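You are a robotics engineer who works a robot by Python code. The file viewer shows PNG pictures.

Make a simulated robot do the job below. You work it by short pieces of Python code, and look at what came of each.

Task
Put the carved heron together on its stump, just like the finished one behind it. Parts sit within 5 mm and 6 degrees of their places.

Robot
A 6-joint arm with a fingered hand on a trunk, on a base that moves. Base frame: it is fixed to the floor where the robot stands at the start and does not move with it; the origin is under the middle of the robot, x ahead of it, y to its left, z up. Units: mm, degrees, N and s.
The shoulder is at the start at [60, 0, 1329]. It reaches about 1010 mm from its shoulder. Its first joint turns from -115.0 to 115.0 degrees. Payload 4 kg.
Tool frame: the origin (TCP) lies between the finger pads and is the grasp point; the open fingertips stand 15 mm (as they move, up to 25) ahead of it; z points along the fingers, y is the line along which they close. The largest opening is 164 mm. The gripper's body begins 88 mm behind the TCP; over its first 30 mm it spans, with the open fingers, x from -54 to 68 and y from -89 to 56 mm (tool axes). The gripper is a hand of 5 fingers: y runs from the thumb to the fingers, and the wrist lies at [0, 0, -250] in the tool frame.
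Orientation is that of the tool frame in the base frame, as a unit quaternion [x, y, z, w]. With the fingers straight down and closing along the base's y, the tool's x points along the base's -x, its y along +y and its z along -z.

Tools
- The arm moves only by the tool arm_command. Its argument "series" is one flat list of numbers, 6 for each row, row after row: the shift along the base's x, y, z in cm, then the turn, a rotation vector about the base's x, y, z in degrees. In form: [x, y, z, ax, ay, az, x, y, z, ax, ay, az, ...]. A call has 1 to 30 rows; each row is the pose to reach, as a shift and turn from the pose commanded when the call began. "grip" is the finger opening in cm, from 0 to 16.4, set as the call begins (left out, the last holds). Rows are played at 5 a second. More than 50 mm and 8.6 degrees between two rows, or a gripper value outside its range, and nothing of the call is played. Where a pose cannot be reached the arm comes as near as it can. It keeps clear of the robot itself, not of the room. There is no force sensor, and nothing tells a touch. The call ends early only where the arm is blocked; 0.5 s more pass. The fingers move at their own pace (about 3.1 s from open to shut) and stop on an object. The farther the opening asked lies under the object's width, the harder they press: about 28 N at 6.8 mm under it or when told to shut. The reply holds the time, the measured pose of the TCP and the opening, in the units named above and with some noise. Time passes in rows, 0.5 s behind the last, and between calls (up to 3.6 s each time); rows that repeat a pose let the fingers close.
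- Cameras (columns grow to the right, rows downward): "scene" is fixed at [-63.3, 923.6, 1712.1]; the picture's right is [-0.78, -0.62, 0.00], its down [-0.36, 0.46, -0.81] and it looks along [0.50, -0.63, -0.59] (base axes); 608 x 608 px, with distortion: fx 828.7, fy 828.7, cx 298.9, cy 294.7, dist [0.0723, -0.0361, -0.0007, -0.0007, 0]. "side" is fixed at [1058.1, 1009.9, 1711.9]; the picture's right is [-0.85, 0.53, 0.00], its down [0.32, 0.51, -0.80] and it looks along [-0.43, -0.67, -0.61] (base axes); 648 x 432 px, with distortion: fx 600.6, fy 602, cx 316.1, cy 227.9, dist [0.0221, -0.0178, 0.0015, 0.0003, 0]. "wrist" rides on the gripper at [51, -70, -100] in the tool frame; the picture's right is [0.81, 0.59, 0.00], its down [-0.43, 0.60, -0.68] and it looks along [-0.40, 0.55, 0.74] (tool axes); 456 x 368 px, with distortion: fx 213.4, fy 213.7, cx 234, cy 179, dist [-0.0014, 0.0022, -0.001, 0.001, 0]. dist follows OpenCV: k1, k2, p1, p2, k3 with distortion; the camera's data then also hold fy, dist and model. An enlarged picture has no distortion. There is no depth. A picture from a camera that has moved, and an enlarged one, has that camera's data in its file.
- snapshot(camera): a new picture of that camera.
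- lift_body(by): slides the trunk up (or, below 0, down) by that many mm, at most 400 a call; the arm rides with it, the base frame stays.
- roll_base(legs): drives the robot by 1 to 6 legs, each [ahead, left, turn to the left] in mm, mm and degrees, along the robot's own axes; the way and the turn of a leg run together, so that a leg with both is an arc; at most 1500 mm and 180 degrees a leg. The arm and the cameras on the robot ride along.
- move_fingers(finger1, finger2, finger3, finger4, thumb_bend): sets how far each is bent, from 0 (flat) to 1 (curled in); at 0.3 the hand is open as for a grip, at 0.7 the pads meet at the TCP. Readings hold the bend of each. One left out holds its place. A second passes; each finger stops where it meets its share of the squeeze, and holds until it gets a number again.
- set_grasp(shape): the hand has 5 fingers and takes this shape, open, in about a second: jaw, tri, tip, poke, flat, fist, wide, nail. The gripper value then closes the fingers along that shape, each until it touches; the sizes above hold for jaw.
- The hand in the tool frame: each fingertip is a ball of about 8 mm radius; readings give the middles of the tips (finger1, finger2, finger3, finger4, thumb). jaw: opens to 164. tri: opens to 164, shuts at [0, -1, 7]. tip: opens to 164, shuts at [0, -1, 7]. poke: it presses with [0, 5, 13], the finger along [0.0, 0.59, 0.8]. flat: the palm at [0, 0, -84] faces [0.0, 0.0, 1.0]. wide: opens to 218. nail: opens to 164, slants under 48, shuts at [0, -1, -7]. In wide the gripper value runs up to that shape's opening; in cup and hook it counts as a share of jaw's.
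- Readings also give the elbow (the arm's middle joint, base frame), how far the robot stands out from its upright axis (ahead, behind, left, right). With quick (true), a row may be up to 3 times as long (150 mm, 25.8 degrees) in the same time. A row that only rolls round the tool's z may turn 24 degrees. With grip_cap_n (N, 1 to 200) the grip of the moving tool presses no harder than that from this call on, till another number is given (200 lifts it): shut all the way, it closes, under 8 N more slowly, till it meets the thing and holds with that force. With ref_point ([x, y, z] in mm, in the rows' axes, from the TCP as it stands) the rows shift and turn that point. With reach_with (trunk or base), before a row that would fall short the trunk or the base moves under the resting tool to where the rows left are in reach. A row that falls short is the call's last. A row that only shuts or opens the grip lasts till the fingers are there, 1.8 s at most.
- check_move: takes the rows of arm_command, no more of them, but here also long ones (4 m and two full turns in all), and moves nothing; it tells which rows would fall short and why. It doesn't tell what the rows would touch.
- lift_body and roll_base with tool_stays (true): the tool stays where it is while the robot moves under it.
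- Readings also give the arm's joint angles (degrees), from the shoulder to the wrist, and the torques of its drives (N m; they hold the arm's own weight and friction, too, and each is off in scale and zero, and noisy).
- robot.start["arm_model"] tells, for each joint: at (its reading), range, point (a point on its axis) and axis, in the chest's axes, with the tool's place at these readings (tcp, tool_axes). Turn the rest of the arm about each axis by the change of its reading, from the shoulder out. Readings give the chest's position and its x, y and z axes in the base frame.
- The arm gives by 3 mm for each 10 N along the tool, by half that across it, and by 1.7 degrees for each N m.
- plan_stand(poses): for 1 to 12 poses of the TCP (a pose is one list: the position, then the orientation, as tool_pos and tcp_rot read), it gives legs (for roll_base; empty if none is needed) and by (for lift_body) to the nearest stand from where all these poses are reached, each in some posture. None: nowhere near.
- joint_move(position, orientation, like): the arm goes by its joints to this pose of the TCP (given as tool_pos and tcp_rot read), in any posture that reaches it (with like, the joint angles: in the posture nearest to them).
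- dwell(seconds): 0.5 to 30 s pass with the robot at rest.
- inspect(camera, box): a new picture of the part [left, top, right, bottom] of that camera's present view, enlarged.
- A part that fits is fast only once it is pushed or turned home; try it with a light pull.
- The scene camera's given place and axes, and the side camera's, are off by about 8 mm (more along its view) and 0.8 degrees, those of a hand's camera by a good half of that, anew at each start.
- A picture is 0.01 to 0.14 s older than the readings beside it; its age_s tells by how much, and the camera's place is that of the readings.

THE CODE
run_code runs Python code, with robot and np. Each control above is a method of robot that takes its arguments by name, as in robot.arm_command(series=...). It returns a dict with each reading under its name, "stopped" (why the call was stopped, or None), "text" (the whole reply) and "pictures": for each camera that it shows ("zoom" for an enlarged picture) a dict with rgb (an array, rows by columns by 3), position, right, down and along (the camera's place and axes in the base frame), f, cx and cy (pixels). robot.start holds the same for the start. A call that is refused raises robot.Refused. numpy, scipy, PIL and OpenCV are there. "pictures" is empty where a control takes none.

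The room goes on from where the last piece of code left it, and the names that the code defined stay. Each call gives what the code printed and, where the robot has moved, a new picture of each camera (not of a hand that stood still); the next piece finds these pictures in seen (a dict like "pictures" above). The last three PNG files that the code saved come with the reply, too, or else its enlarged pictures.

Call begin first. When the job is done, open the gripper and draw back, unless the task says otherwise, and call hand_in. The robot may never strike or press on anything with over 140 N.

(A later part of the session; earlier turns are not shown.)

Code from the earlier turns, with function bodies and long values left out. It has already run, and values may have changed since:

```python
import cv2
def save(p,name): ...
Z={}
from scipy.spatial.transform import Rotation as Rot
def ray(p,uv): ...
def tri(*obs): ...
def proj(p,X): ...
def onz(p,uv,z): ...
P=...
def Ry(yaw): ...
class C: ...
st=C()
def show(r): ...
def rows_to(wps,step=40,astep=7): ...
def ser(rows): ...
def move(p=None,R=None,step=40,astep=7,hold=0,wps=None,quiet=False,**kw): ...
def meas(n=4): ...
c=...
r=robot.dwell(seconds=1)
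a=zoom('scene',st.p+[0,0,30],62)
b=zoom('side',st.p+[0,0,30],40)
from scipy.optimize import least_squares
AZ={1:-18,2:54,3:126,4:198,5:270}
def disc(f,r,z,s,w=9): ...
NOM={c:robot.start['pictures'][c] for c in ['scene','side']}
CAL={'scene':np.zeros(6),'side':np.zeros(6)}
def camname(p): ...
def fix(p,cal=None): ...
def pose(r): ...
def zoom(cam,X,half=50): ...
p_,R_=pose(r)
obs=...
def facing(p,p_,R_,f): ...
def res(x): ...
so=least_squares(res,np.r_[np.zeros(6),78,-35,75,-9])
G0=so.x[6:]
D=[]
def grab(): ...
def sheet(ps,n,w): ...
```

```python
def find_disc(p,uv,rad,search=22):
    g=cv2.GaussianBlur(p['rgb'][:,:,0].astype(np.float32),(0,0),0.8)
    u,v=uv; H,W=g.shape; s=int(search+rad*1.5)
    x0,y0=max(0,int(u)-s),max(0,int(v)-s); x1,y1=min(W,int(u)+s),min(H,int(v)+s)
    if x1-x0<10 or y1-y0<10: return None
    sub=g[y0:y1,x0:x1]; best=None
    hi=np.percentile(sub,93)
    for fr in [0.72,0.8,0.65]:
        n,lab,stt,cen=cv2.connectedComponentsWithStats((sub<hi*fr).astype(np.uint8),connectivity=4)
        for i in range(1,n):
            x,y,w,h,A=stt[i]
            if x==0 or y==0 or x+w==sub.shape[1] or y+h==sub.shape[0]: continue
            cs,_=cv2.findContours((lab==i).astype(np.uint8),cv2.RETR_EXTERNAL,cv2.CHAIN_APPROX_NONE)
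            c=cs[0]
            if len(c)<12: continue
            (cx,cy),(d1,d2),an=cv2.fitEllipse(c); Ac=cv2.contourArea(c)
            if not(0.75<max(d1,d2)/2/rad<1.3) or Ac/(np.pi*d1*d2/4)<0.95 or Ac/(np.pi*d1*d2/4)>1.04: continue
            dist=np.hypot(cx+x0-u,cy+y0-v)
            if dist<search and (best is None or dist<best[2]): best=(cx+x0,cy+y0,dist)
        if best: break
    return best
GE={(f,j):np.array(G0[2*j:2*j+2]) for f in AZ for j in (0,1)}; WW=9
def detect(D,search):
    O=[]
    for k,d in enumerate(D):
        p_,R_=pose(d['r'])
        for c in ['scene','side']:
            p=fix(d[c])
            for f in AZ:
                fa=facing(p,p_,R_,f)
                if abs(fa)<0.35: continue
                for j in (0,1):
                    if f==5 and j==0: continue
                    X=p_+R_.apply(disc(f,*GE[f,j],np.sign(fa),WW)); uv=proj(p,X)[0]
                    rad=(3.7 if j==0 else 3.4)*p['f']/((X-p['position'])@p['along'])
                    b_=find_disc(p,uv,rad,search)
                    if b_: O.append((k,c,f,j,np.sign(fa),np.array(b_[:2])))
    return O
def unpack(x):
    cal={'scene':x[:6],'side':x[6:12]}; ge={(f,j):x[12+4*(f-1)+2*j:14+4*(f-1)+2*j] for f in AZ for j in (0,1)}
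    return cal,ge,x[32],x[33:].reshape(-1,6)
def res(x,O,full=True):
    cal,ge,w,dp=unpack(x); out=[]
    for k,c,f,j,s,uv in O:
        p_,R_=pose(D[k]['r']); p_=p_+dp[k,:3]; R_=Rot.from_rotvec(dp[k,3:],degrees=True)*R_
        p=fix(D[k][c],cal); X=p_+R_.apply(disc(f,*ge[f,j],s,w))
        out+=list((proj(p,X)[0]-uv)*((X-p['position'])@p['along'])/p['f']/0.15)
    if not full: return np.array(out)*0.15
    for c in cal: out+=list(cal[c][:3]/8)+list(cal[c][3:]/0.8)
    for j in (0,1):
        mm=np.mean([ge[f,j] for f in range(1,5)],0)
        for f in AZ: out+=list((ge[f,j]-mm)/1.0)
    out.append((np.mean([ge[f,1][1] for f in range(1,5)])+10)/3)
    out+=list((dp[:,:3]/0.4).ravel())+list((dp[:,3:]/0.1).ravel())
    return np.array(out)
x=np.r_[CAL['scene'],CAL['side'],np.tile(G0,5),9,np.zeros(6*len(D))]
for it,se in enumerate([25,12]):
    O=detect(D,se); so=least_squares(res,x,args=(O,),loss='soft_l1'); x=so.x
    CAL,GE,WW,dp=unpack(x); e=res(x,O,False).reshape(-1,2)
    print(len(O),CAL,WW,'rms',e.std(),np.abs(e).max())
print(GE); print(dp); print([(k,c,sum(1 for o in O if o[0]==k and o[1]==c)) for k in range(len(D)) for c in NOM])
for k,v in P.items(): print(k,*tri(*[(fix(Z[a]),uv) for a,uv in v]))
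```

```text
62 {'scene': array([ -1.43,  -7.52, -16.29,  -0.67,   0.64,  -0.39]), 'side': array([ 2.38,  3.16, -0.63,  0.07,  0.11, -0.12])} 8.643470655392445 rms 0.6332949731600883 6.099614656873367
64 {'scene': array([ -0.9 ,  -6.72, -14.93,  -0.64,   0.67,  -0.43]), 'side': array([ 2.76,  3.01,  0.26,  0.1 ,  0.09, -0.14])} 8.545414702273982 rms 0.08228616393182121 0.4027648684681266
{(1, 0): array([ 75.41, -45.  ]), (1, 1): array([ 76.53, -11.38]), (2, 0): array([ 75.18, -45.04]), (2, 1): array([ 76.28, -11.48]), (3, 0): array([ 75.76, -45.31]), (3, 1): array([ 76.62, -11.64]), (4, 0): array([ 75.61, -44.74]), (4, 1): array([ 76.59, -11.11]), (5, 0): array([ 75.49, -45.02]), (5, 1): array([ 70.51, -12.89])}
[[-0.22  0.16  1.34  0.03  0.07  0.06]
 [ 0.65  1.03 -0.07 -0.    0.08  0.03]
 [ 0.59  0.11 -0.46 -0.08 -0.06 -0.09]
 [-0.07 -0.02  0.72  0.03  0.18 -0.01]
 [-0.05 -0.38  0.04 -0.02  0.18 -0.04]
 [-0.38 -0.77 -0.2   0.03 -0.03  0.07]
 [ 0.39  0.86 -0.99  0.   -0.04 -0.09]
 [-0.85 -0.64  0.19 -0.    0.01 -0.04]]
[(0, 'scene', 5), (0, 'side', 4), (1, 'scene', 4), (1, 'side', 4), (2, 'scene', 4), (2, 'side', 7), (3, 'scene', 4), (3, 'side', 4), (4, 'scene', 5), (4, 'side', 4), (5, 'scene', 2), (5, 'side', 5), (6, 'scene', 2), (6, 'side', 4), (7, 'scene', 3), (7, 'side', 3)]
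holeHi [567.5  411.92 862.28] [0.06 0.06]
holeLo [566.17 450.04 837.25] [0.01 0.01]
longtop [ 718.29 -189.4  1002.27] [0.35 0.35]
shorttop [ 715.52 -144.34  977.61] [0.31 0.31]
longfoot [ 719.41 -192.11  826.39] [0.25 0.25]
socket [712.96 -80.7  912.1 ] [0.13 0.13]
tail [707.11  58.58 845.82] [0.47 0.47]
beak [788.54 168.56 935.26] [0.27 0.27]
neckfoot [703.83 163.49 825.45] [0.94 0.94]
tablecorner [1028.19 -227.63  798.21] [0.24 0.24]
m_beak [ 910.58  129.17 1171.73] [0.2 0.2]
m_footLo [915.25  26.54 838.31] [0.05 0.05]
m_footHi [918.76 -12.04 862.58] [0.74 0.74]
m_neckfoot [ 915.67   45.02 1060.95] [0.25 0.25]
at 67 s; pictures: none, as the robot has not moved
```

```python
move([480,-200,1150],Ry(0))
Z['sc_legs']=zoom('scene',[717,-167,905],55); Z['sd_legs']=zoom('side',[717,-167,905],42)
Z['sc_body']=zoom('scene',[710,-15,860],52); Z['sd_body']=zoom('side',[710,-15,860],38)
Z['sc_neck']=zoom('scene',[730,165,875],52); Z['sd_neck']=zoom('side',[730,165,875],38)
def pair(a,b): return sheet([a,b],2,max(a['rgb'].shape[1],b['rgb'].shape[1])) if a['rgb'].shape[1]==b['rgb'].shape[1] else np.hstack([np.pad(i['rgb'],((0,max(a['rgb'].shape[0],b['rgb'].shape[0])-i['rgb'].shape[0]),(0,0),(0,0))) for i in (a,b)])
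save(pair(Z['sc_legs'],Z['sd_legs']),'a.png');save(pair(Z['sc_body'],Z['sd_body']),'b.png');save(pair(Z['sc_neck'],Z['sd_neck']),'c.png')
```

```text
t 71.6 stop None pos [ 478.7 -200.8 1149.4] cmd [ 480. -200. 1150.] roterr [-0.34  0.   -0.11] w 118.9 J [  25.7   17.7    0.   116.4   -0.3   45.8 -115.4]
at 72 s; pictures: scene, wrist, side, a.png, b.png, c.png
```

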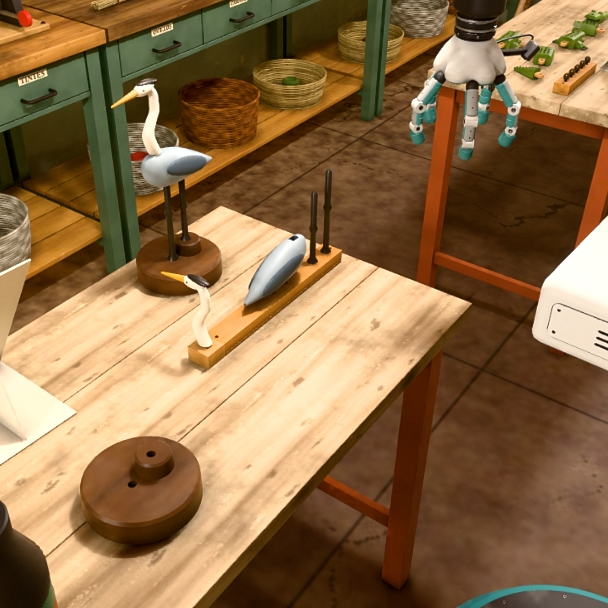

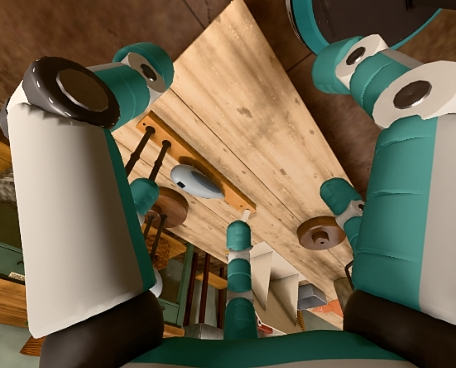

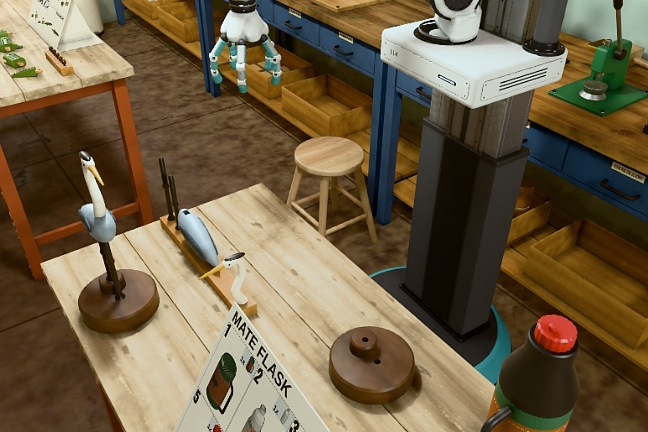

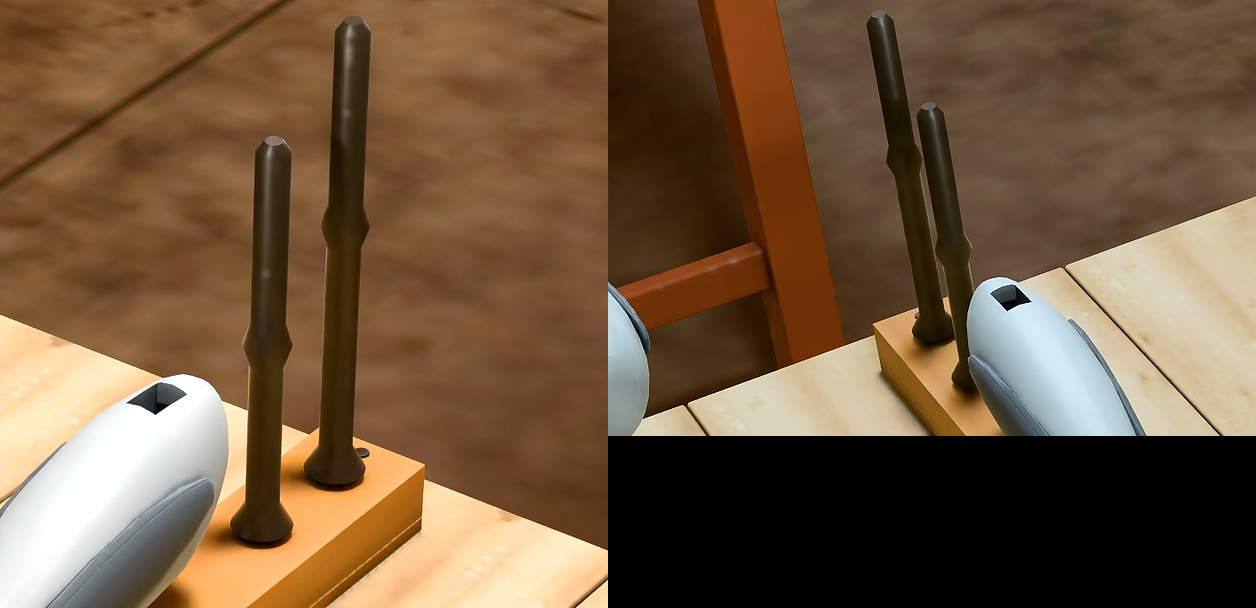

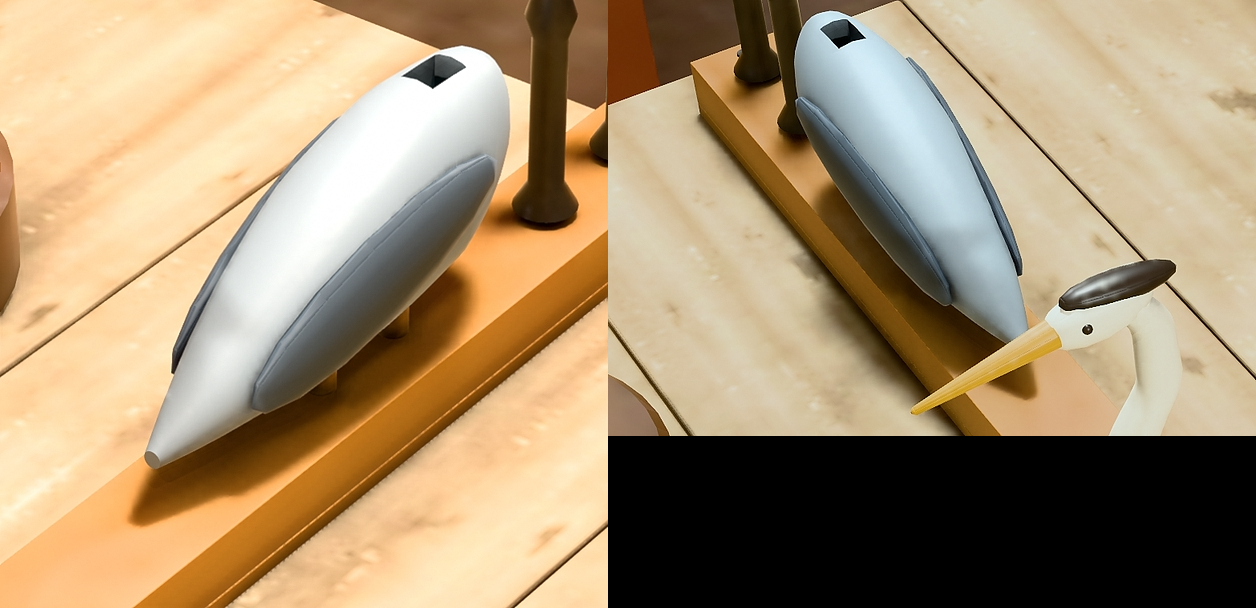

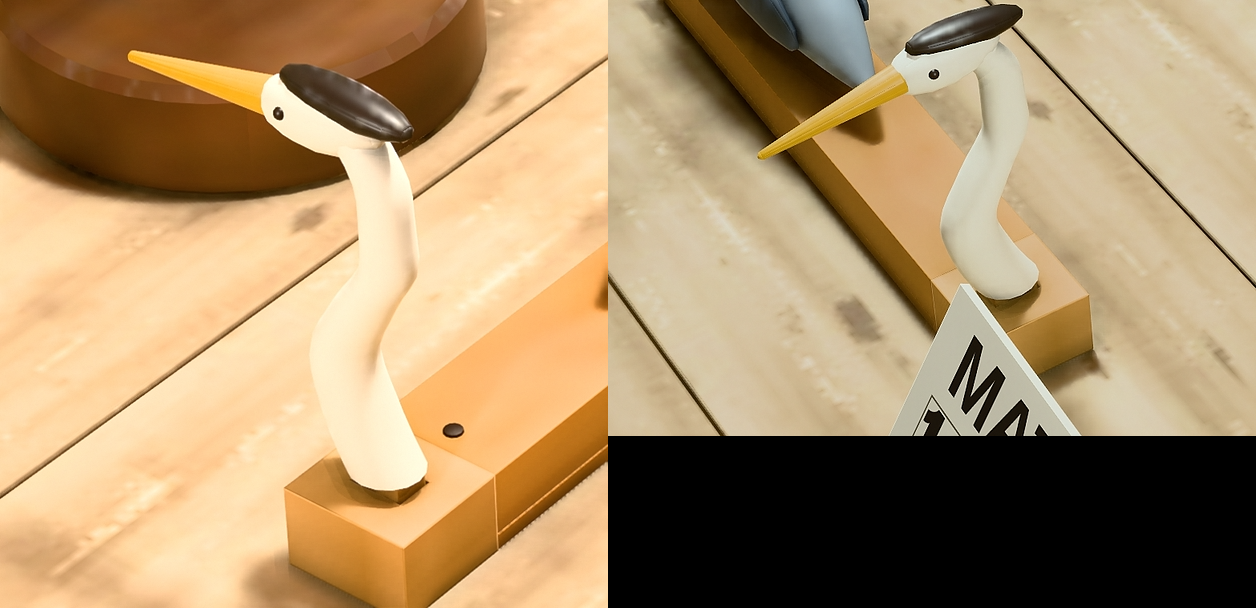

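```python
Z['sc_mlegs']=zoom('scene',[917,7,910],55); Z['sd_mlegs']=zoom('side',[917,7,910],45)
Z['sc_mbody']=zoom('scene',[917,15,1030],52); Z['sd_mbody']=zoom('side',[917,15,1030],38)
Z['sc_mneck']=zoom('scene',[915,70,1120],52); Z['sd_mneck']=zoom('side',[915,70,1120],38)
save(pair(Z['sc_mlegs'],Z['sd_mlegs']),'a.png');save(pair(Z['sc_mbody'],Z['sd_mbody']),'b.png');save(pair(Z['sc_mneck'],Z['sd_mneck']),'c.png')
def T(n,a,b): 
    X,e=tri((fix(Z['sc_'+n]),a),(fix(Z['sd_'+n]),(b[0]-608,b[1]))); return X,e[0]
print('longtop',T('legs',(352.5,20.5),(877.5,14.5)))
print('shorttop',T('legs',(273.5,141),(927.5,105.5)))
print('longknee',T('legs',(345.5,229),(904,160)))
print('shortknee',T('legs',(267.5,347),(953,247)))
print('longfoot',T('legs',(334.5,467),(932,327)))
print('rackcorner top', onz(fix(Z['sc_legs']),(424,465),820), onz(fix(Z['sd_legs']),(873-608,323),820))
print('socket corners')
for a,b in [((402,76),(840,47)),((433,88),(865,37)),((466,68),(846,20)),((435,54),(821,29))]: print(T('body',a,b))
print('wing tips',T('body',(174,372),(948,304)),T('body',(258,411),(1020,275)))
print('beak',T('neck',(131,56),(761,156)))
print('crest back',T('neck',(411,133),(1021,11)),'front',T('neck',(281,70),(907,49)))
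print('block corners',T('neck',(404,548),(1090,295)))
```

```text
longtop (array([ 718.71, -190.25, 1002.29]), np.float64(0.07767325462904008))
shorttop (array([ 716.5 , -145.57,  977.3 ]), np.float64(0.13093999606082857))
longknee (array([ 718.27, -190.71,  924.05]), np.float64(0.19414605667262722))
shortknee (array([ 715.83, -145.19,  900.35]), np.float64(0.790336727384881))
longfoot (array([ 718.95, -191.09,  828.11]), np.float64(0.35634359020731976))
rackcorner top [ 702.23 -222.11  820.  ] [ 738.72 -221.14  820.  ]
socket corners
(array([718.25, -71.86, 911.73]), np.float64(0.01732775235524542))
(array([707.07, -73.1 , 911.41]), np.float64(0.11556846184687267))
(array([708.09, -90.71, 909.61]), np.float64(0.002691750738889394))
(array([719.32, -89.38, 910.58]), np.float64(0.2721992206126828))
wing tips (array([724.06,  29.69, 853.69]), np.float64(0.15016113031744585)) (array([692.72,  27.76, 852.75]), np.float64(0.032170584533547396))
beak (array([788.67, 168.81, 935.32]), np.float64(0.043195565465071695))
crest back (array([687.05, 163.47, 950.84]), np.float64(0.7184074652279623)) front (array([731.35, 166.44, 954.57]), np.float64(0.23781550505790314))
block corners (array([678.58, 183.7 , 825.06]), np.float64(0.20953126613162174))
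at 72 s; pictures: a.png, b.png, c.png
```

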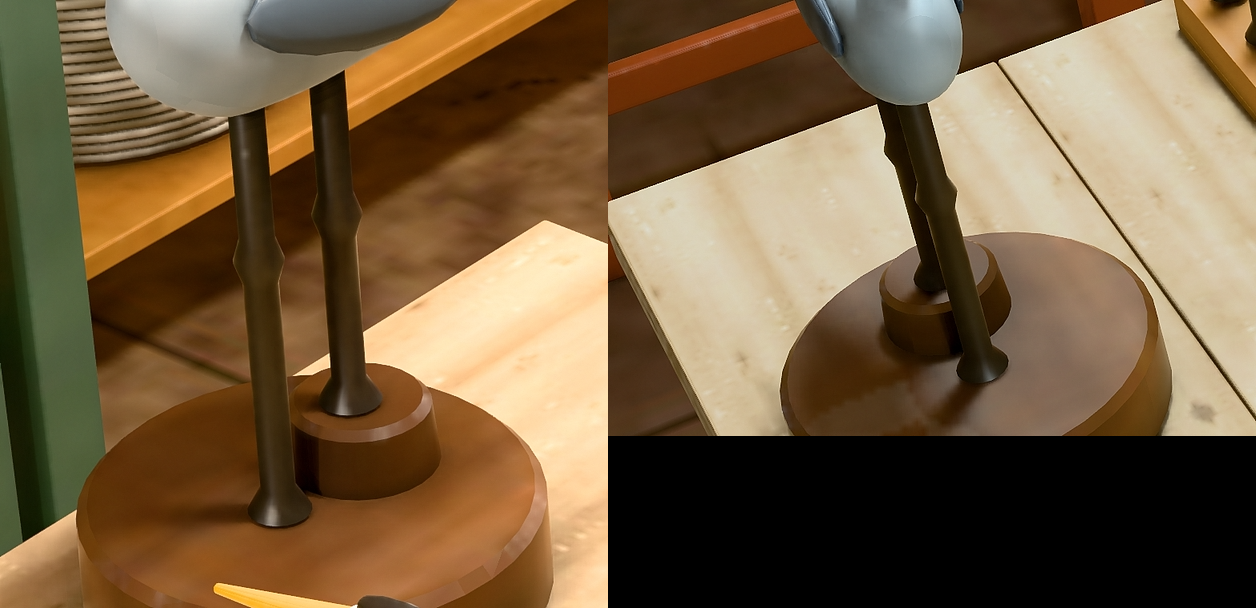

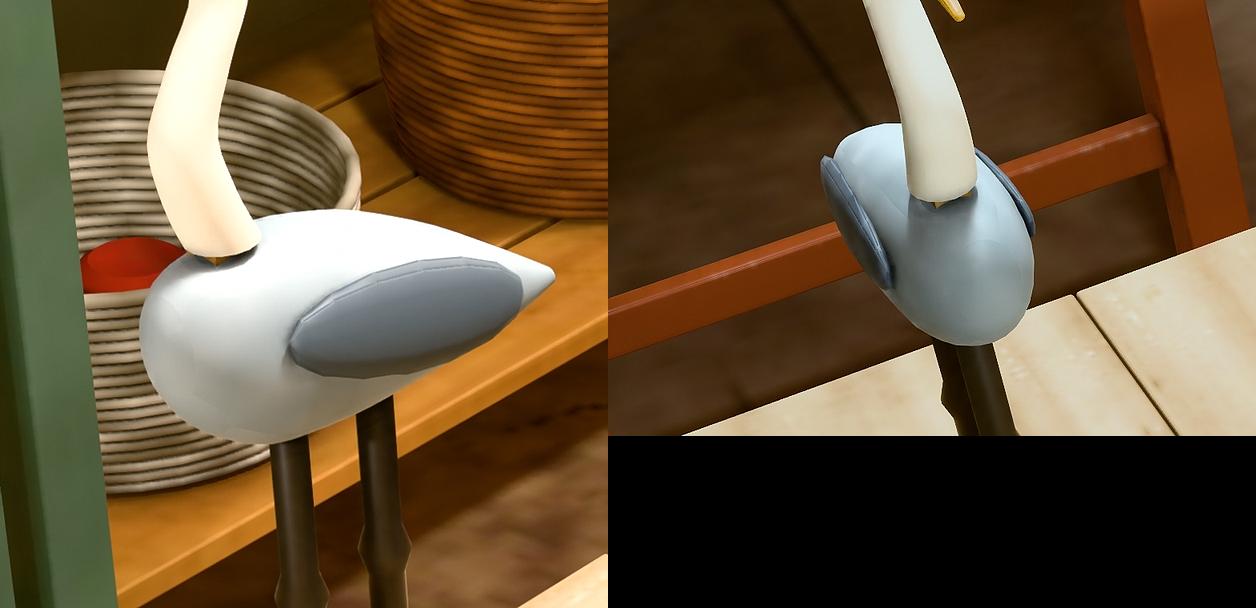

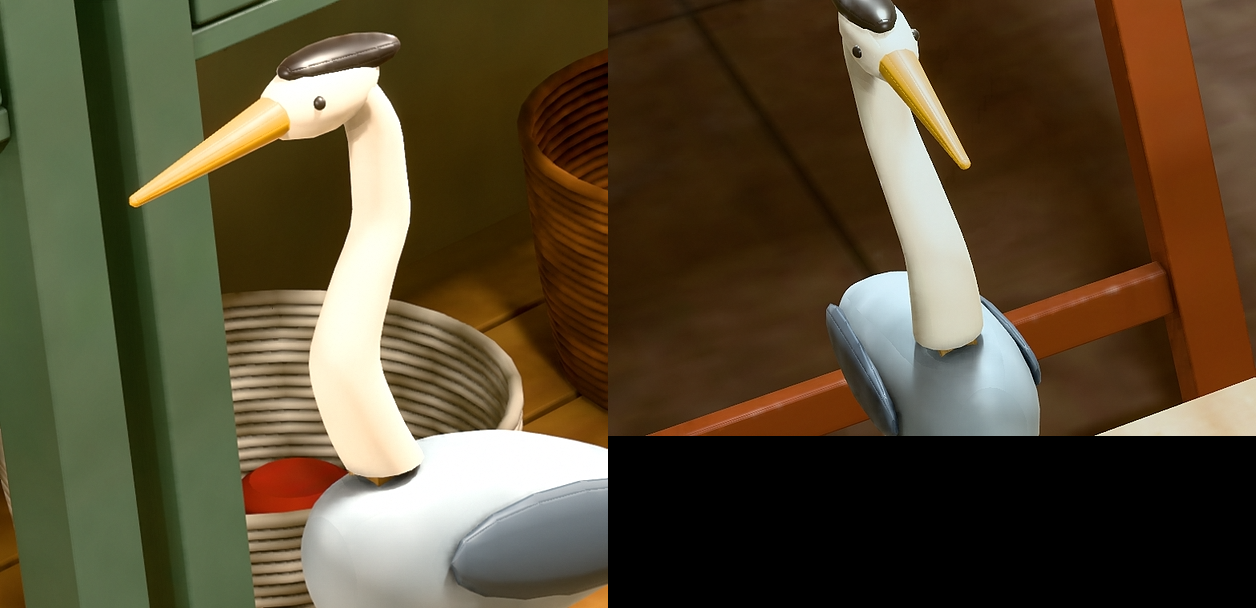

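```python
M={}
M['footLo']=T('mlegs',(280,511),(983,367));M['footHi']=T('mlegs',(352,399),(934,277))
M['kneeLo']=T('mlegs',(258,262),(936,196));M['kneeHi']=T('mlegs',(337,213),(902,146))
M['beak']=T('mneck',(133,202),(965,165));M['crestfront']=T('mneck',(279,73),(886,29))
M['wingfront']=T('mbody',(291,346),(1032,235))
for k,v in M.items(): print(k,v)
print('rack wing front',T('body',(490,156),(909,58)))
robot.set_grasp(shape='tri')
move([560,-190,1150],Ry(-50),grip=4.5,quiet=True)
move([718.6,-190.3,1100],Ry(-105),quiet=True)
r=move([718.6,-190.3,1030],hold=3); print(r['fingertips'])
a=zoom('scene',st.p+[0,0,0],60); b=zoom('side',st.p+[0,0,0],42); save(pair(a,b),'a.png')
c=robot.inspect(camera='wrist',box=[177,80,291,190])['pictures']['zoom']; save(c,'c.png')
```

```text
footLo (array([915.05,  26.53, 837.71]), np.float64(0.02846763283183067))
footHi (array([919.07, -14.33, 861.01]), np.float64(0.21384283597658932))
kneeLo (array([915.46,  26.33, 934.87]), np.float64(0.008511981045160951))
kneeHi (array([917.71, -12.66, 935.38]), np.float64(0.020315858287287096))
beak (array([ 910.99,  128.46, 1170.98]), np.float64(0.12714254772036668))
crestfront (array([ 913.65,   71.42, 1188.49]), np.float64(0.44763197679350797))
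wingfront (array([ 891.65,   44.51, 1034.22]), np.float64(2.068074965630206))
rack wing front (array([688.69, -78.13, 891.27]), np.float64(0.352136977453869))
t 79.2 stop None pos [ 715.8 -189.5 1031. ] cmd [ 718.6 -190.3 1030. ] roterr [0.18 0.14 0.05] w 44.4 J [16.1 59.4  0.  64.5  0.  56.3 -1.2]
[[112.9, -36.5, -10.7], [18.3, 25.0, 6.8], [-18.3, 25.1, 6.0], [-107.9, -34.8, -7.3], [0.1, -29.5, 6.6]]
at 79 s; pictures: scene, wrist, side, a.png, c.png
```

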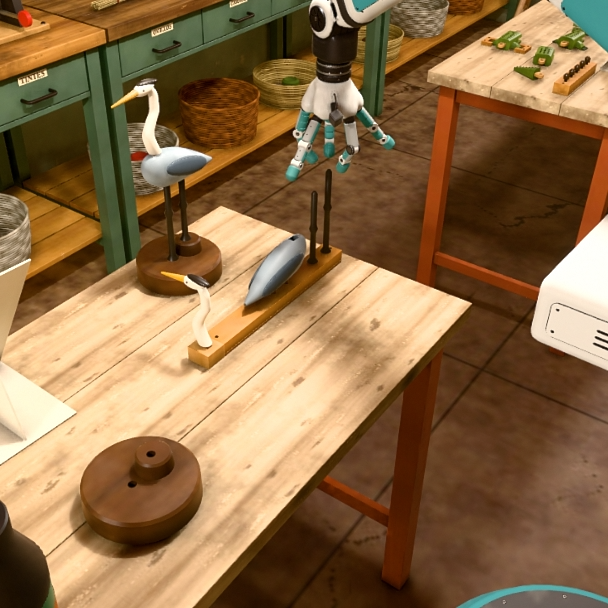

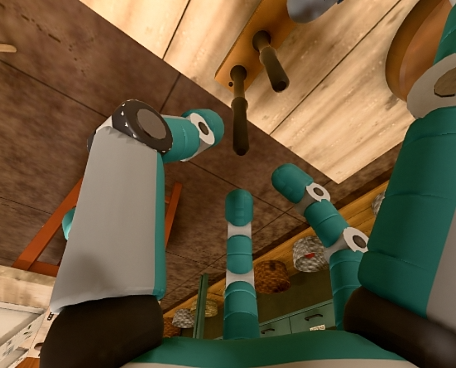

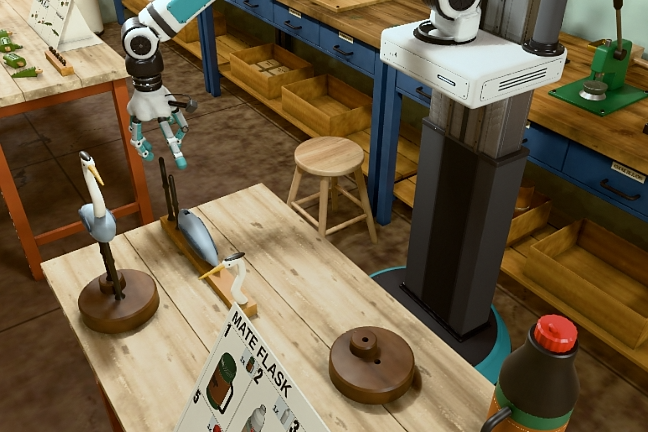

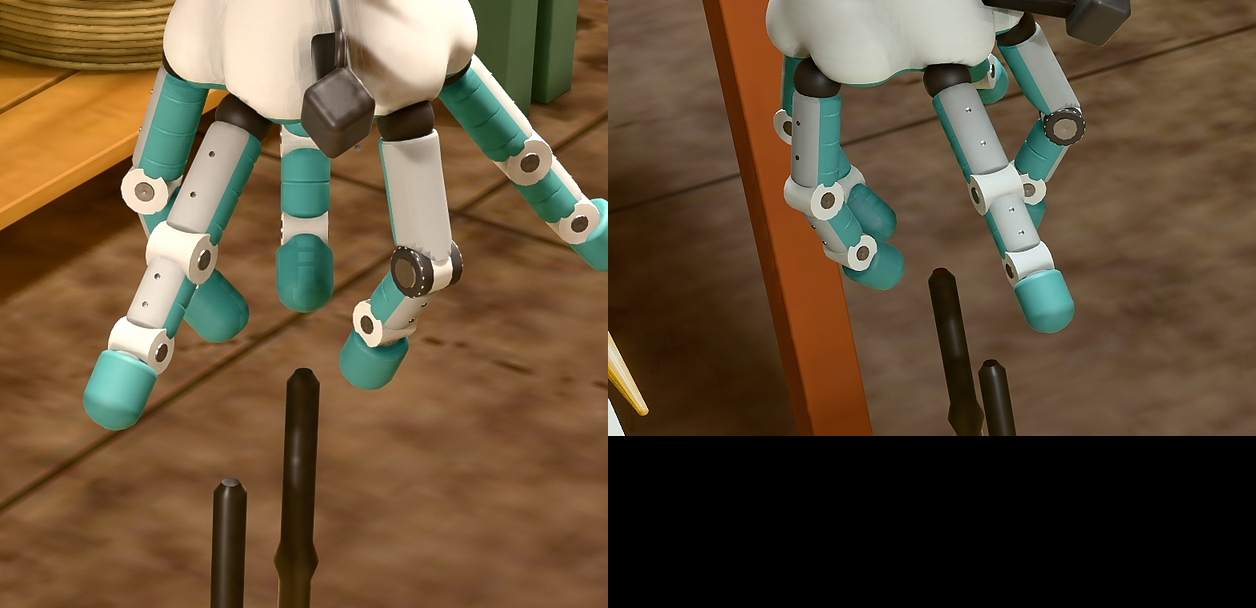

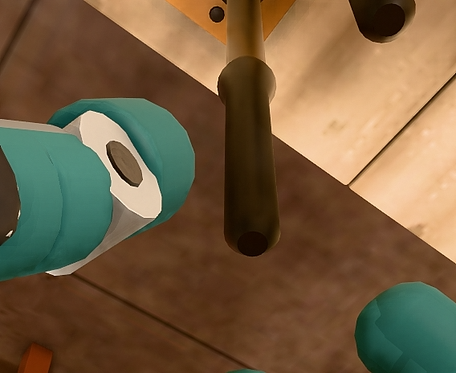

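```python
def ell_fit(p,uv,rad,dark=True,ch=None,n=48,rng=(0.6,1.45),ab=None):
    """edge ellipse round uv: strongest radial gradient; ab = 2x2 matrix of expected shape"""
    from scipy.ndimage import map_coordinates,gaussian_filter
    g=p['rgb'].astype(float); g=g.mean(2) if ch is None else g[:,:,ch]; g=gaussian_filter(g,0.7)
    c=np.array(uv,float); A=np.eye(2)*rad if ab is None else ab
    for it in range(3):
        pts=[]
        for t in np.linspace(0,2*np.pi,n,endpoint=False):
            d=A@[np.cos(t),np.sin(t)]; s=np.linspace(*(rng if it==0 else (0.8,1.2)),60)
            v=map_coordinates(g,[c[1]+d[1]*s,c[0]+d[0]*s],order=1); gr=np.gradient(v)*(1 if dark else -1)
            pts.append(c+d*s[np.argmax(gr)])
        pts=np.array(pts); Ai=np.linalg.inv(A)
        so=least_squares(lambda x:(np.linalg.norm((pts-x[:2])@Ai.T,axis=1)-x[2])*np.sqrt(abs(np.linalg.det(A))),np.r_[c,1],loss='cauchy',f_scale=0.4)
        c=so.x[:2]; A=A*so.x[2]
    return c,A,np.median(np.abs(so.fun))
def circ_ab(p,X,r):
    X=np.array(X,float); u=proj(p,np.array([X,X+[r,0,0],X+[0,r,0]])); return u[0],(u[1:]-u[0]).T
def hole(p,X,r=5.2,dark=True):
    u,A=circ_ab(p,X,r); c,A2,e=ell_fit(p,u,0,ab=A,dark=dark); return c,r*np.sqrt(np.linalg.det(A2)/np.linalg.det(A)),e
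HI=np.array([567.5,411.92,862.28]);LO=np.array([566.17,450.04,837.25])
for X in (HI,LO):
    o=[(fix(Z[k]),hole(fix(Z[k]),X)) for k in ['sc_stump','sd_stump']]; print([x[1] for x in o]); Y,e=tri(*[(p,h[0]) for p,h in o]); print(Y,e); X[:]=Y
WP=np.array([51,-70,-100.]); 
# nominal wrist axes in the tool frame
w0=robot.start['pictures']['wrist']; p0,Rr=pose(robot.start)
tt=[]
for d in D:
    p_,R_=pose(d['r']); w=d['wrist']; tt.append(np.r_[R_.inv().apply(w['position']-p_),R_.inv().apply(w['right']),R_.inv().apply(w['down']),R_.inv().apply(w['along'])])
tt=np.array(tt); np.set_printoptions(precision=4); print(tt); np.set_printoptions(precision=2)
save(sheet([D[i]['wrist'] for i in (0,3,4,5,6,7)],3,456),'a.png')
```

```text
[(array([349.21, 148.9 ]), np.float64(6.108345841639776), np.float64(0.16670267509898962)), (array([293.21, 122.85]), np.float64(6.056853726314636), np.float64(0.1231322192667697))]
[567.6  411.89 862.33] [0.01 0.01]
[(array([268.84, 279.16]), np.float64(6.110408699278284), np.float64(0.17584718143558503)), (array([343.24, 214.28]), np.float64(6.092174233858558), np.float64(0.1321948553093487))]
[566.25 449.98 837.35] [0.05 0.05]
[[  51.3     -68.8027 -101.2626    0.8089    0.5879   -0.0037   -0.4346    0.5936   -0.6773   -0.3959    0.5494    0.7358]
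 [  48.5     -68.7031 -101.4628    0.8085    0.5885   -0.0018   -0.4339    0.5939   -0.6774   -0.3976    0.5485    0.7356]
 [  49.9029  -68.6695  -99.218     0.8078    0.5895    0.0026   -0.4316    0.5944   -0.6785   -0.4015    0.5469    0.7346]
 [  51.6968  -69.582  -100.3039    0.8102    0.5861    0.0025   -0.4302    0.5975   -0.6767   -0.3982    0.5472    0.7362]
 [  51.323   -71.5941  -98.6323    0.8088    0.588     0.0022   -0.4312    0.5955   -0.6779   -0.4       0.5473    0.7352]
 [  49.686   -70.8508  -99.7082    0.8098    0.5867   -0.0009   -0.4319    0.595    -0.6778   -0.3971    0.5493    0.7352]
 [  50.3302  -69.0925  -98.3871    0.8077    0.5896   -0.0023   -0.4337    0.5916   -0.6796   -0.3993    0.5499    0.7336]
 [  50.8843  -69.8351 -100.773     0.809     0.5879   -0.0024   -0.4341    0.5946   -0.6766   -0.3964    0.5484    0.7364]]
at 79 s; pictures: a.png
```

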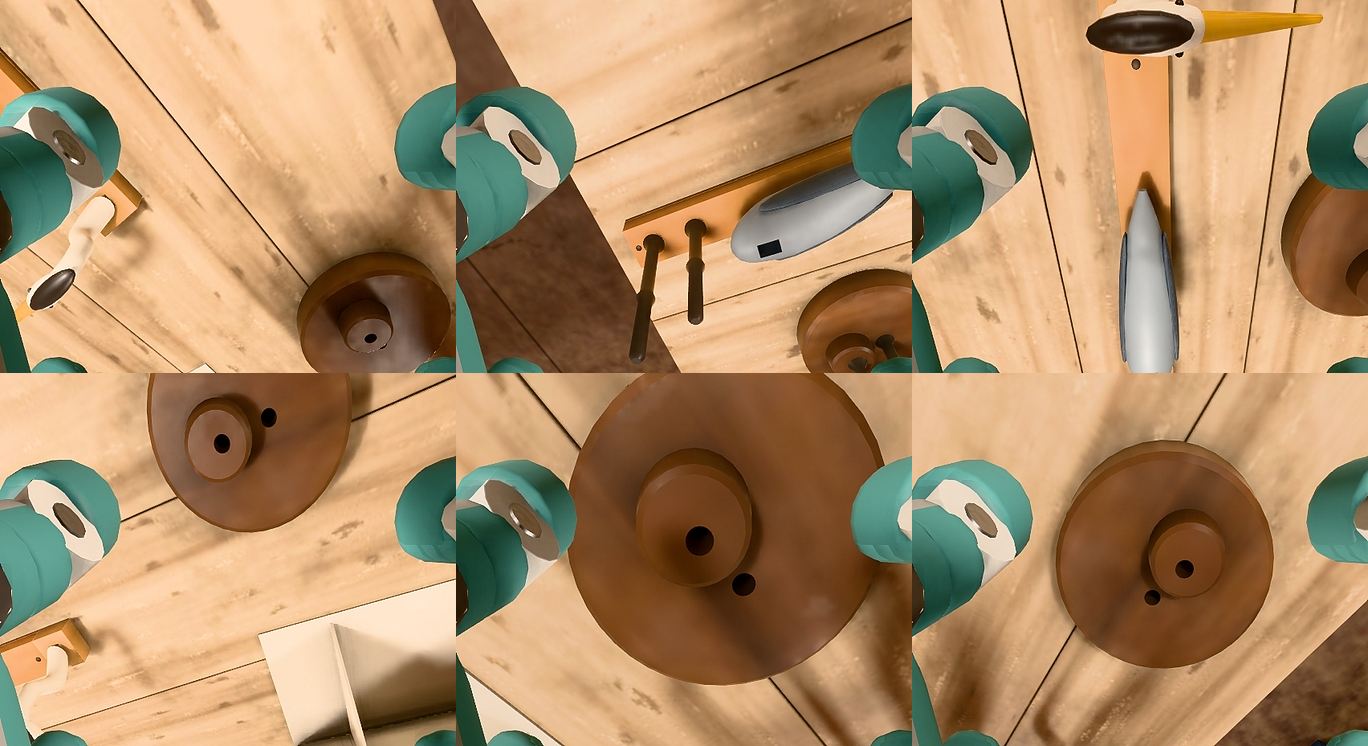

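```python
a54=np.radians(36); WR=np.array([np.cos(a54),np.sin(a54),0]); WA=-WP/np.linalg.norm(WP)
WA=tt[:,9:12].mean(0); WA-= (WA@WR)*WR; WA/=np.linalg.norm(WA); WD=np.cross(WA,WR); WM=np.stack([WR,WD,WA],1); print(WM.T)
def wpose(w):
    Rw=Rot.from_matrix(np.stack([w['right'],w['down'],w['along']],1)@WM.T); return np.array(w['position'])-Rw.apply(WP),Rw
def wfix(w,p_,R_,x):
    q=dict(w); A=(R_*Rot.from_rotvec(x[3:],degrees=True)).as_matrix()@WM
    q['position']=p_+R_.apply(WP+x[:3]); q['right'],q['down'],q['along']=A.T; return q
# wrist observations of fixed points
SP={'HI':HI.copy(),'LO':LO.copy(),'longtop':np.array([718.71,-190.25,1002.29]),'shorttop':np.array([716.5,-145.57,977.3]),'beak':np.array([788.67,168.81,935.32])}
OW=[]
for k,n,uv in [(0,'HI',(371,338)),(5,'HI',(222,70)),(5,'LO',(269,44)),(6,'HI',(244,168)),(6,'LO',(288,211)),(7,'HI',(272,196)),(7,'LO',(240,225))]:
    w=D[k]['wrist']; u,A=circ_ab(w,SP[n],6.1); c_,A2,e=ell_fit(w,uv,0,ab=A); OW.append((k,n,c_,0.25)); print(k,n,c_,u,e)
OW+=[(3,'longtop',np.array([181.5,358.5]),1),(3,'shorttop',np.array([239.5,320.5]),1),(4,'beak',np.array([408,18.]),1.5)]
OF=[(Z[k],n,hole(fix(Z[k]),SP[n],6.1)[0],0.3) for k in ['sc_stump','sd_stump'] for n in ['HI','LO']]
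OF+=[(Z['sc_legs'],'longtop',np.array([352.5,20.5]),.7),(Z['sd_legs'],'longtop',np.array([269.5,14.5]),.7),(Z['sc_legs'],'shorttop',np.array([273.5,141]),.7),(Z['sd_legs'],'shorttop',np.array([319.5,105.5]),.7),(Z['sc_neck'],'beak',np.array([131,56.]),1.5),(Z['sd_neck'],'beak',np.array([153,156.]),1.5)]
names=list(SP); nD=len(D)
def res2(x,PS,sp,sr):
    cal,ge,w,dp=unpack(x[:33+6*nD]); wx=x[33+6*nD:39+6*nD]; pts=dict(zip(names,x[39+6*nD:].reshape(-1,3))); out=[]
    HP=[(PS[k][0]+dp[k,:3],Rot.from_rotvec(dp[k,3:],degrees=True)*PS[k][1]) for k in range(nD)]
    FX={(k,c):fix(D[k][c],cal) for k in range(nD) for c in NOM}
    for k,c,f,j,s,uv in O:
        p_,R_=HP[k]; p=FX[k,c]; X=p_+R_.apply(disc(f,*ge[f,j],s,w))
        out+=list((proj(p,X)[0]-uv)*((X-p['position'])@p['along'])/p['f']/0.1)
    for k,n,uv,sg in OW: out+=list((proj(wfix(D[k]['wrist'],*HP[k],wx),pts[n])[0]-uv)/sg)
    for p,n,uv,sg in OF: out+=list((proj(fix(p,cal),pts[n])[0]-uv)/sg)
    for c in cal: out+=list(cal[c][:3]/8)+list(cal[c][3:]/0.8)
    out+=list(wx[:3]/4)+list(wx[3:]/0.5)
    for j in (0,1):
        mm=np.mean([ge[f,j] for f in range(1,5)],0)
        for f in range(1,5): out+=list((ge[f,j]-mm)/0.5)
    out.append((np.mean([ge[f,1][1] for f in range(1,5)])+10.5)/2)
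    out+=list((dp[:,:3]/sp).ravel())+list((dp[:,3:]/sr).ravel())
    return np.array(out)
x0=np.r_[x,np.zeros(6),np.array([SP[n] for n in names]).ravel()]
SOL={}
for nm,PS in [('read',[pose(d['r']) for d in D]),('wcam',[wpose(d['wrist']) for d in D])]:
    so=least_squares(res2,x0,args=(PS,0.7,0.15),loss='soft_l1',f_scale=2,max_nfev=25); SOL[nm]=so.x
    cal,ge,w,dp_=unpack(so.x[:33+6*nD]); print(nm,so.cost,cal,'wx',so.x[33+6*nD:39+6*nD]); print(dp_); print(so.x[39+6*nD:].reshape(-1,3)); print(so.fun[2*len(O):2*len(O)+2*len(OW)])
```

```text
[[ 0.81  0.59  0.  ]
 [-0.43  0.59 -0.68]
 [-0.4   0.55  0.74]]
0 HI [370.25 337.93] [364.67 334.55] 0.22375632377148616
5 HI [221.45  70.26] [218.03  69.99] 0.16255094705249695
5 LO [268.45  44.18] [264.46  44.19] 0.17469960539097842
6 HI [243.25 167.52] [234.71 165.91] 0.1362349089732443
6 LO [287.45 211.14] [279.72 208.96] 0.10188508005008284
7 HI [272.14 195.72] [266.73 194.54] 0.1635202603751275
7 LO [239.86 224.29] [235.71 222.72] 0.15848311358032896
read 50.32900306652795 {'scene': array([ -0.77,  -7.  , -14.9 ,  -0.64,   0.66,  -0.43]), 'side': array([ 1.86,  2.73,  0.93,  0.11,  0.05, -0.12])} wx [-3.76 -1.06  2.79  0.15  0.07 -0.08]
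[[-0.26  0.15  1.29 -0.    0.08  0.04]
 [ 0.72  1.   -0.1  -0.02  0.09  0.02]
 [ 0.74  0.03 -0.61 -0.13 -0.08 -0.08]
 [-0.12  0.01  0.59  0.03  0.21 -0.03]
 [-0.18 -0.4  -0.01  0.    0.22 -0.09]
 [-0.41 -0.81 -0.21  0.11 -0.12  0.14]
 [ 0.43  0.82 -0.92  0.05 -0.07 -0.11]
 [-0.92 -0.67  0.24 -0.02 -0.01 -0.05]]
[[ 567.64  411.77  862.85]
 [ 566.27  449.92  837.91]
 [ 718.73 -190.25 1002.64]
 [ 716.56 -145.63  977.6 ]
 [ 788.79  168.43  935.63]]
[-0.06 -0.39  0.6  -0.36 -0.25  0.42  0.03 -0.18  0.01  0.32 -0.75  0.09  0.57 -0.25 -0.35  1.44 -0.01  0.23 -0.2  -0.54]
wcam 49.182367806309465 {'scene': array([  0.97,  -7.99, -16.17,  -0.64,   0.66,  -0.43]), 'side': array([ 0.41,  1.87, -0.23,  0.11,  0.03, -0.08])} wx [-4.04 -1.13  3.16  0.12  0.08 -0.09]
[[ 0.78 -0.5  -0.09 -0.07 -0.06  0.  ]
 [-1.18  0.32 -1.38 -0.04  0.02  0.06]
 [-0.44  0.52  0.11 -0.03  0.03  0.08]
 [ 0.28  0.34  0.09  0.11  0.07 -0.09]
 [ 0.78 -1.05  1.15  0.04  0.09 -0.07]
 [ 0.16  0.68 -0.16  0.07 -0.12  0.08]
 [-0.02 -0.11  0.65 -0.07 -0.06 -0.01]
 [-0.49 -0.29 -0.36  0.1  -0.05 -0.05]]
[[ 568.    411.94  863.34]
 [ 566.63  450.01  838.46]
 [ 718.98 -189.02 1002.65]
 [ 716.81 -144.49  977.66]
 [ 788.66  169.15  935.91]]
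[-0.06 -0.41  0.58 -0.3  -0.21  0.41  0.01 -0.1  -0.05  0.19 -0.65 -0.    0.44 -0.19 -0.29  1.51  0.09  0.3   0.1  -0.41]
at 79 s; pictures: none, as the robot has not moved
```

```python
def avgpose(r,w):
    a_,b_=pose(r),wpose(w); return (a_[0]+b_[0])/2,Rot.concatenate([a_[1],b_[1]]).mean()
PS=[avgpose(d['r'],d['wrist']) for d in D]
so=least_squares(res2,SOL['read'],args=(PS,0.45,0.1),loss='soft_l1',f_scale=2,max_nfev=25)
CAL,GE,WW,dp=unpack(so.x[:33+6*nD]); WX=so.x[33+6*nD:39+6*nD]; SP=dict(zip(names,so.x[39+6*nD:].reshape(-1,3)))
print(so.cost,CAL,WX,SP); print(dp); HI=SP['HI'];LO=SP['LO']
for i in range(3): print(wpose(robot.snapshot(camera='wrist')['pictures']['wrist'])[0])
def wtool(w): return wfix(w,np.zeros(3),Rot.identity(),WX)
def wzoom(Xt,half=35):
    p=wtool(robot.start['pictures']['wrist']); u,v=proj(p,np.array(Xt,float))[0]; H,W=368,456; hx=half*W/H; hy=half
    u=min(max(u,hx),W-hx); v=min(max(v,hy),H-hy)
    return robot.inspect(camera='wrist',box=[int(round(u-hx)),int(round(v-hy)),int(round(u+hx)),int(round(v+hy))])['pictures']['zoom']
p_,R_=avgpose(st.last,c); print(p_)
zt=R_.inv().apply(SP['longtop']-p_); print('expected in tool',zt)
Xt=onz(wtool(c),(251.5,243.5),zt[2]); print('seen in tool',Xt,'-> hand at',SP['longtop']-R_.apply(Xt))
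```

```text
50.90838010873345 {'scene': array([  0.41,  -7.49, -15.66,  -0.65,   0.66,  -0.44]), 'side': array([ 0.96,  2.22,  0.15,  0.1 ,  0.04, -0.1 ])} [-4.05 -1.05  3.25  0.12  0.09 -0.08] {'HI': array([567.82, 411.78, 863.28]), 'LO': array([566.45, 449.85, 838.35]), 'longtop': array([ 718.77, -189.6 , 1002.85]), 'shorttop': array([ 716.61, -145.05,  977.83]), 'beak': array([788.64, 168.71, 935.91])}
[[ 0.26 -0.14  0.57 -0.02  0.03  0.01]
 [-0.21  0.65 -0.72 -0.02  0.05  0.04]
 [ 0.14  0.3  -0.21 -0.06 -0.03 -0.  ]
 [ 0.07  0.18  0.34  0.05  0.11 -0.04]
 [ 0.23 -0.72  0.55  0.02  0.13 -0.06]
 [-0.15 -0.11 -0.25  0.07 -0.1   0.08]
 [ 0.22  0.29 -0.16 -0.   -0.05 -0.06]
 [-0.71 -0.5  -0.07  0.03 -0.03 -0.05]]
[ 716.03 -190.06 1029.78]
[ 716.03 -190.06 1029.78]
[ 716.03 -190.06 1029.78]
[ 715.92 -189.78 1030.39]
expected in tool [ 0.89  2.81 27.54]
seen in tool [-0.74  3.13 27.54] -> hand at [ 716.03 -188.13 1030.39]
at 79 s; pictures: none, as the robot has not moved
```

```python
def now():
    w=robot.snapshot(camera='wrist')['pictures']['wrist']; return avgpose(st.last,w)
move([721,-190.6,1030],quiet=True)
move([721,-190.6,972],step=20,hold=3)
p_,R_=now(); print(p_)
zt=R_.inv().apply(SP['longtop']-p_); print(zt)
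c=wzoom(zt+[0,0,25],60); save(c,'c.png'); print(proj(wtool(c),zt))
a=zoom('scene',st.p+[0,0,0],52); b=zoom('side',st.p+[0,0,0],38); save(pair(a,b),'a.png')
```

```text
t 81.1 stop None pos [ 719.4 -190.   973.8] cmd [ 721.  -190.6  972. ] roterr [0.18 0.14 0.05] w 44.4 J [16.1 65.9  0.  61.   0.  53.2 -1.1]
[ 719.59 -189.48  974.04]
[ -0.3   -0.87 -28.8 ]
[[230.67 289.5 ]]
at 81 s; pictures: scene, wrist, side, c.png, a.png
```

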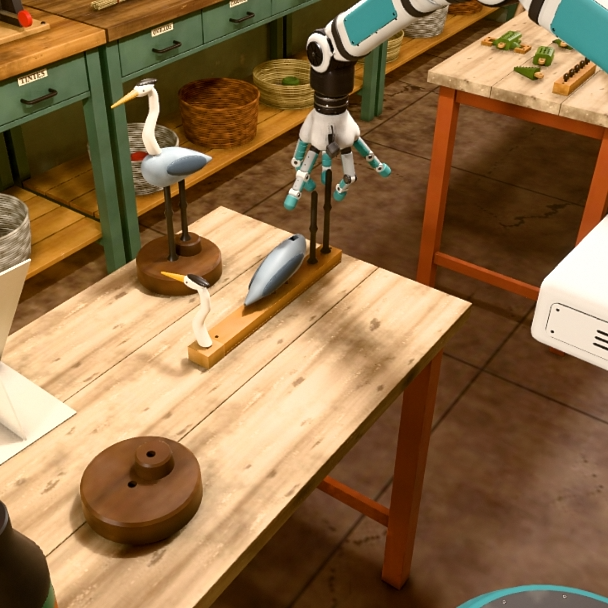

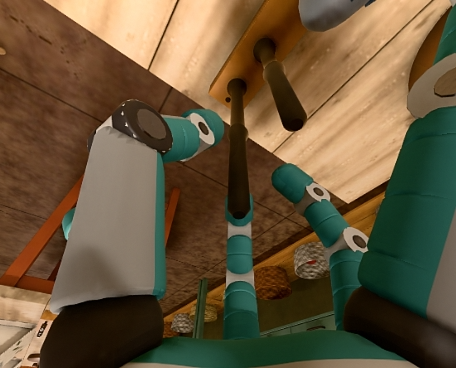

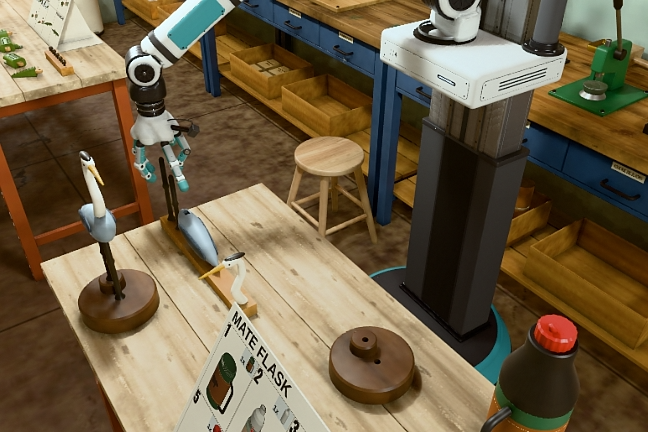

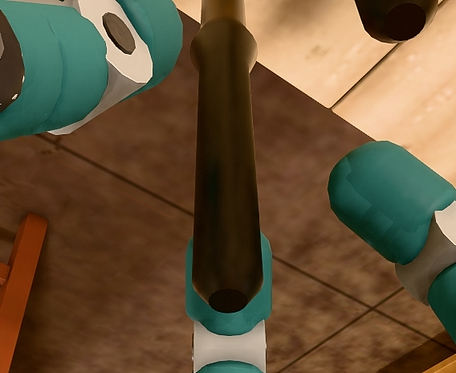

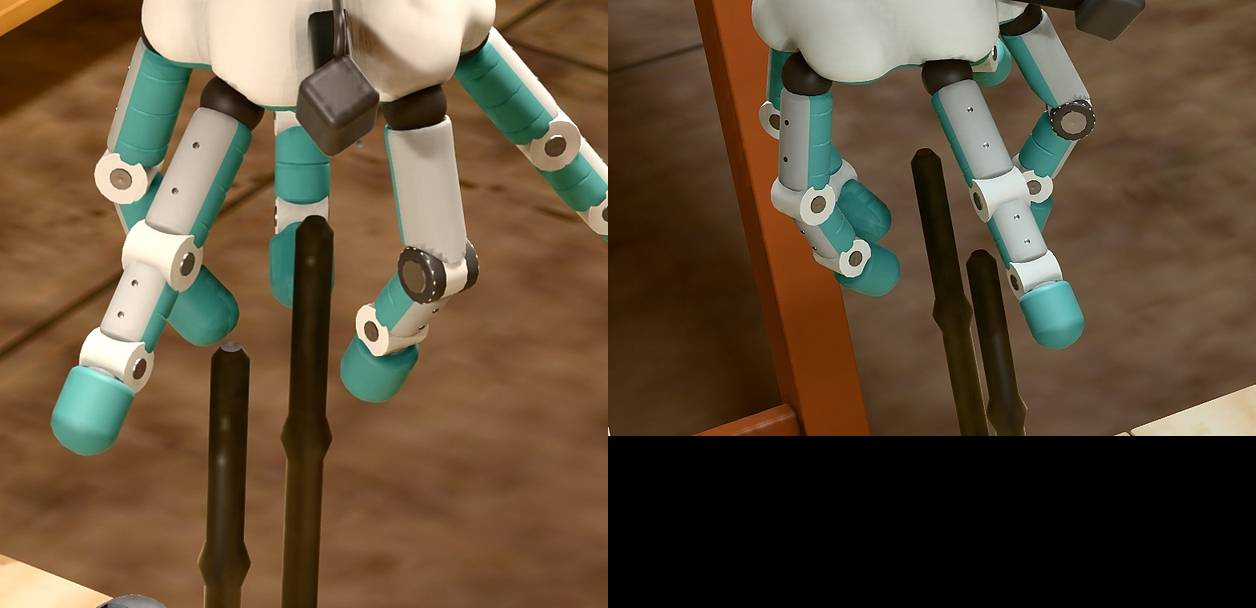

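```python
print(onz(wtool(c),(228,299.5),zt[2]))
w0=robot.start['pictures']['wrist']
for f,j,s,uv in [(5,0,1,(82,90)),(5,1,1,(147,71)),(1,0,-1,(412,95)),(1,1,-1,(357,54)),(2,1,-1,(360,208))]:
    print(f,j,proj(wtool(w0),disc(f,*GE[f,j],s,WW)),uv)
w=D[3]['wrist']; X=disc(5,*GE[5,1],1,WW); print(proj(wtool(w),X))
im=cv2.resize(w['rgb'][100:200,20:120],None,fx=5,fy=5,interpolation=cv2.INTER_CUBIC); u=(proj(wtool(w),X)[0]-[20,100]+.5)*5-.5
cv2.drawMarker(im,(int(u[0]),int(u[1])),(255,0,0),cv2.MARKER_CROSS,20,1); save(im,'c.png'); print(GE)
```

```text
[ -2.15   1.02 -28.8 ]
5 0 [[-31.19 -69.41]] (82, 90)
5 1 [[148.82  69.92]] (147, 71)
1 0 [[408.1   92.25]] (412, 95)
1 1 [[353.72  53.35]] (357, 54)
2 1 [[363.2  206.86]] (360, 208)
[[ 69.8  141.68]]
{(1, 0): array([ 75.37, -45.67]), (1, 1): array([ 76.49, -12.13]), (2, 0): array([ 75.14, -45.76]), (2, 1): array([ 76.21, -12.25]), (3, 0): array([ 75.56, -45.99]), (3, 1): array([ 76.43, -12.38]), (4, 0): array([ 75.4 , -45.47]), (4, 1): array([ 76.41, -11.91]), (5, 0): array([107.71, -32.12]), (5, 1): array([ 70.4 , -13.63])}
at 81 s; pictures: c.png
```

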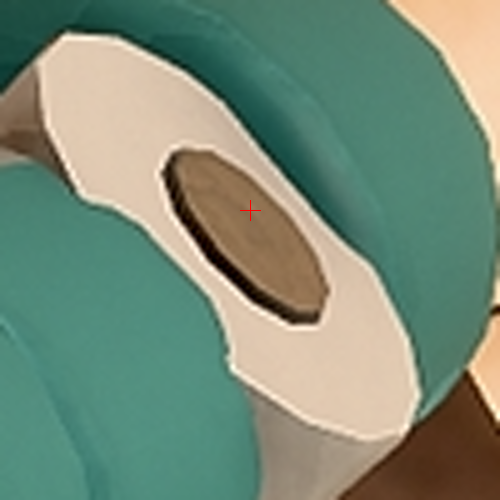

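```python
r=move(grip=2.2,quiet=True); 
r=move(grip=0,grip_cap_n=6,hold=8); print(r['fingertips'],r['bend'])
c=wzoom([0,0,10],60); save(c,'c.png')
a=zoom('scene',[718,-190,915],60); b=zoom('side',[718,-190,925],46); save(pair(a,b),'a.png')
for n,pp in (('a',a),('b',b)): print(proj(fix(pp),SP['longtop']))
```

```text
t 84.7 stop None pos [ 719.5 -190.   973.7] cmd [ 721.  -190.6  972. ] roterr [0.18 0.14 0.05] w 8.8 J [16.1 65.9  0.  61.   0.  53.2 -1.1]
[[88.7, -28.8, 5.2], [6.6, 8.2, 6.1], [-6.6, 8.4, 6.7], [-99.0, -33.5, 0.4], [-0.6, -11.8, 5.8]] [0.27, 0.69, 0.68, 0.17, 0.68]
[[312.59  89.69]]
[[297.81  83.54]]
at 85 s; pictures: scene, wrist, side, c.png, a.png
```

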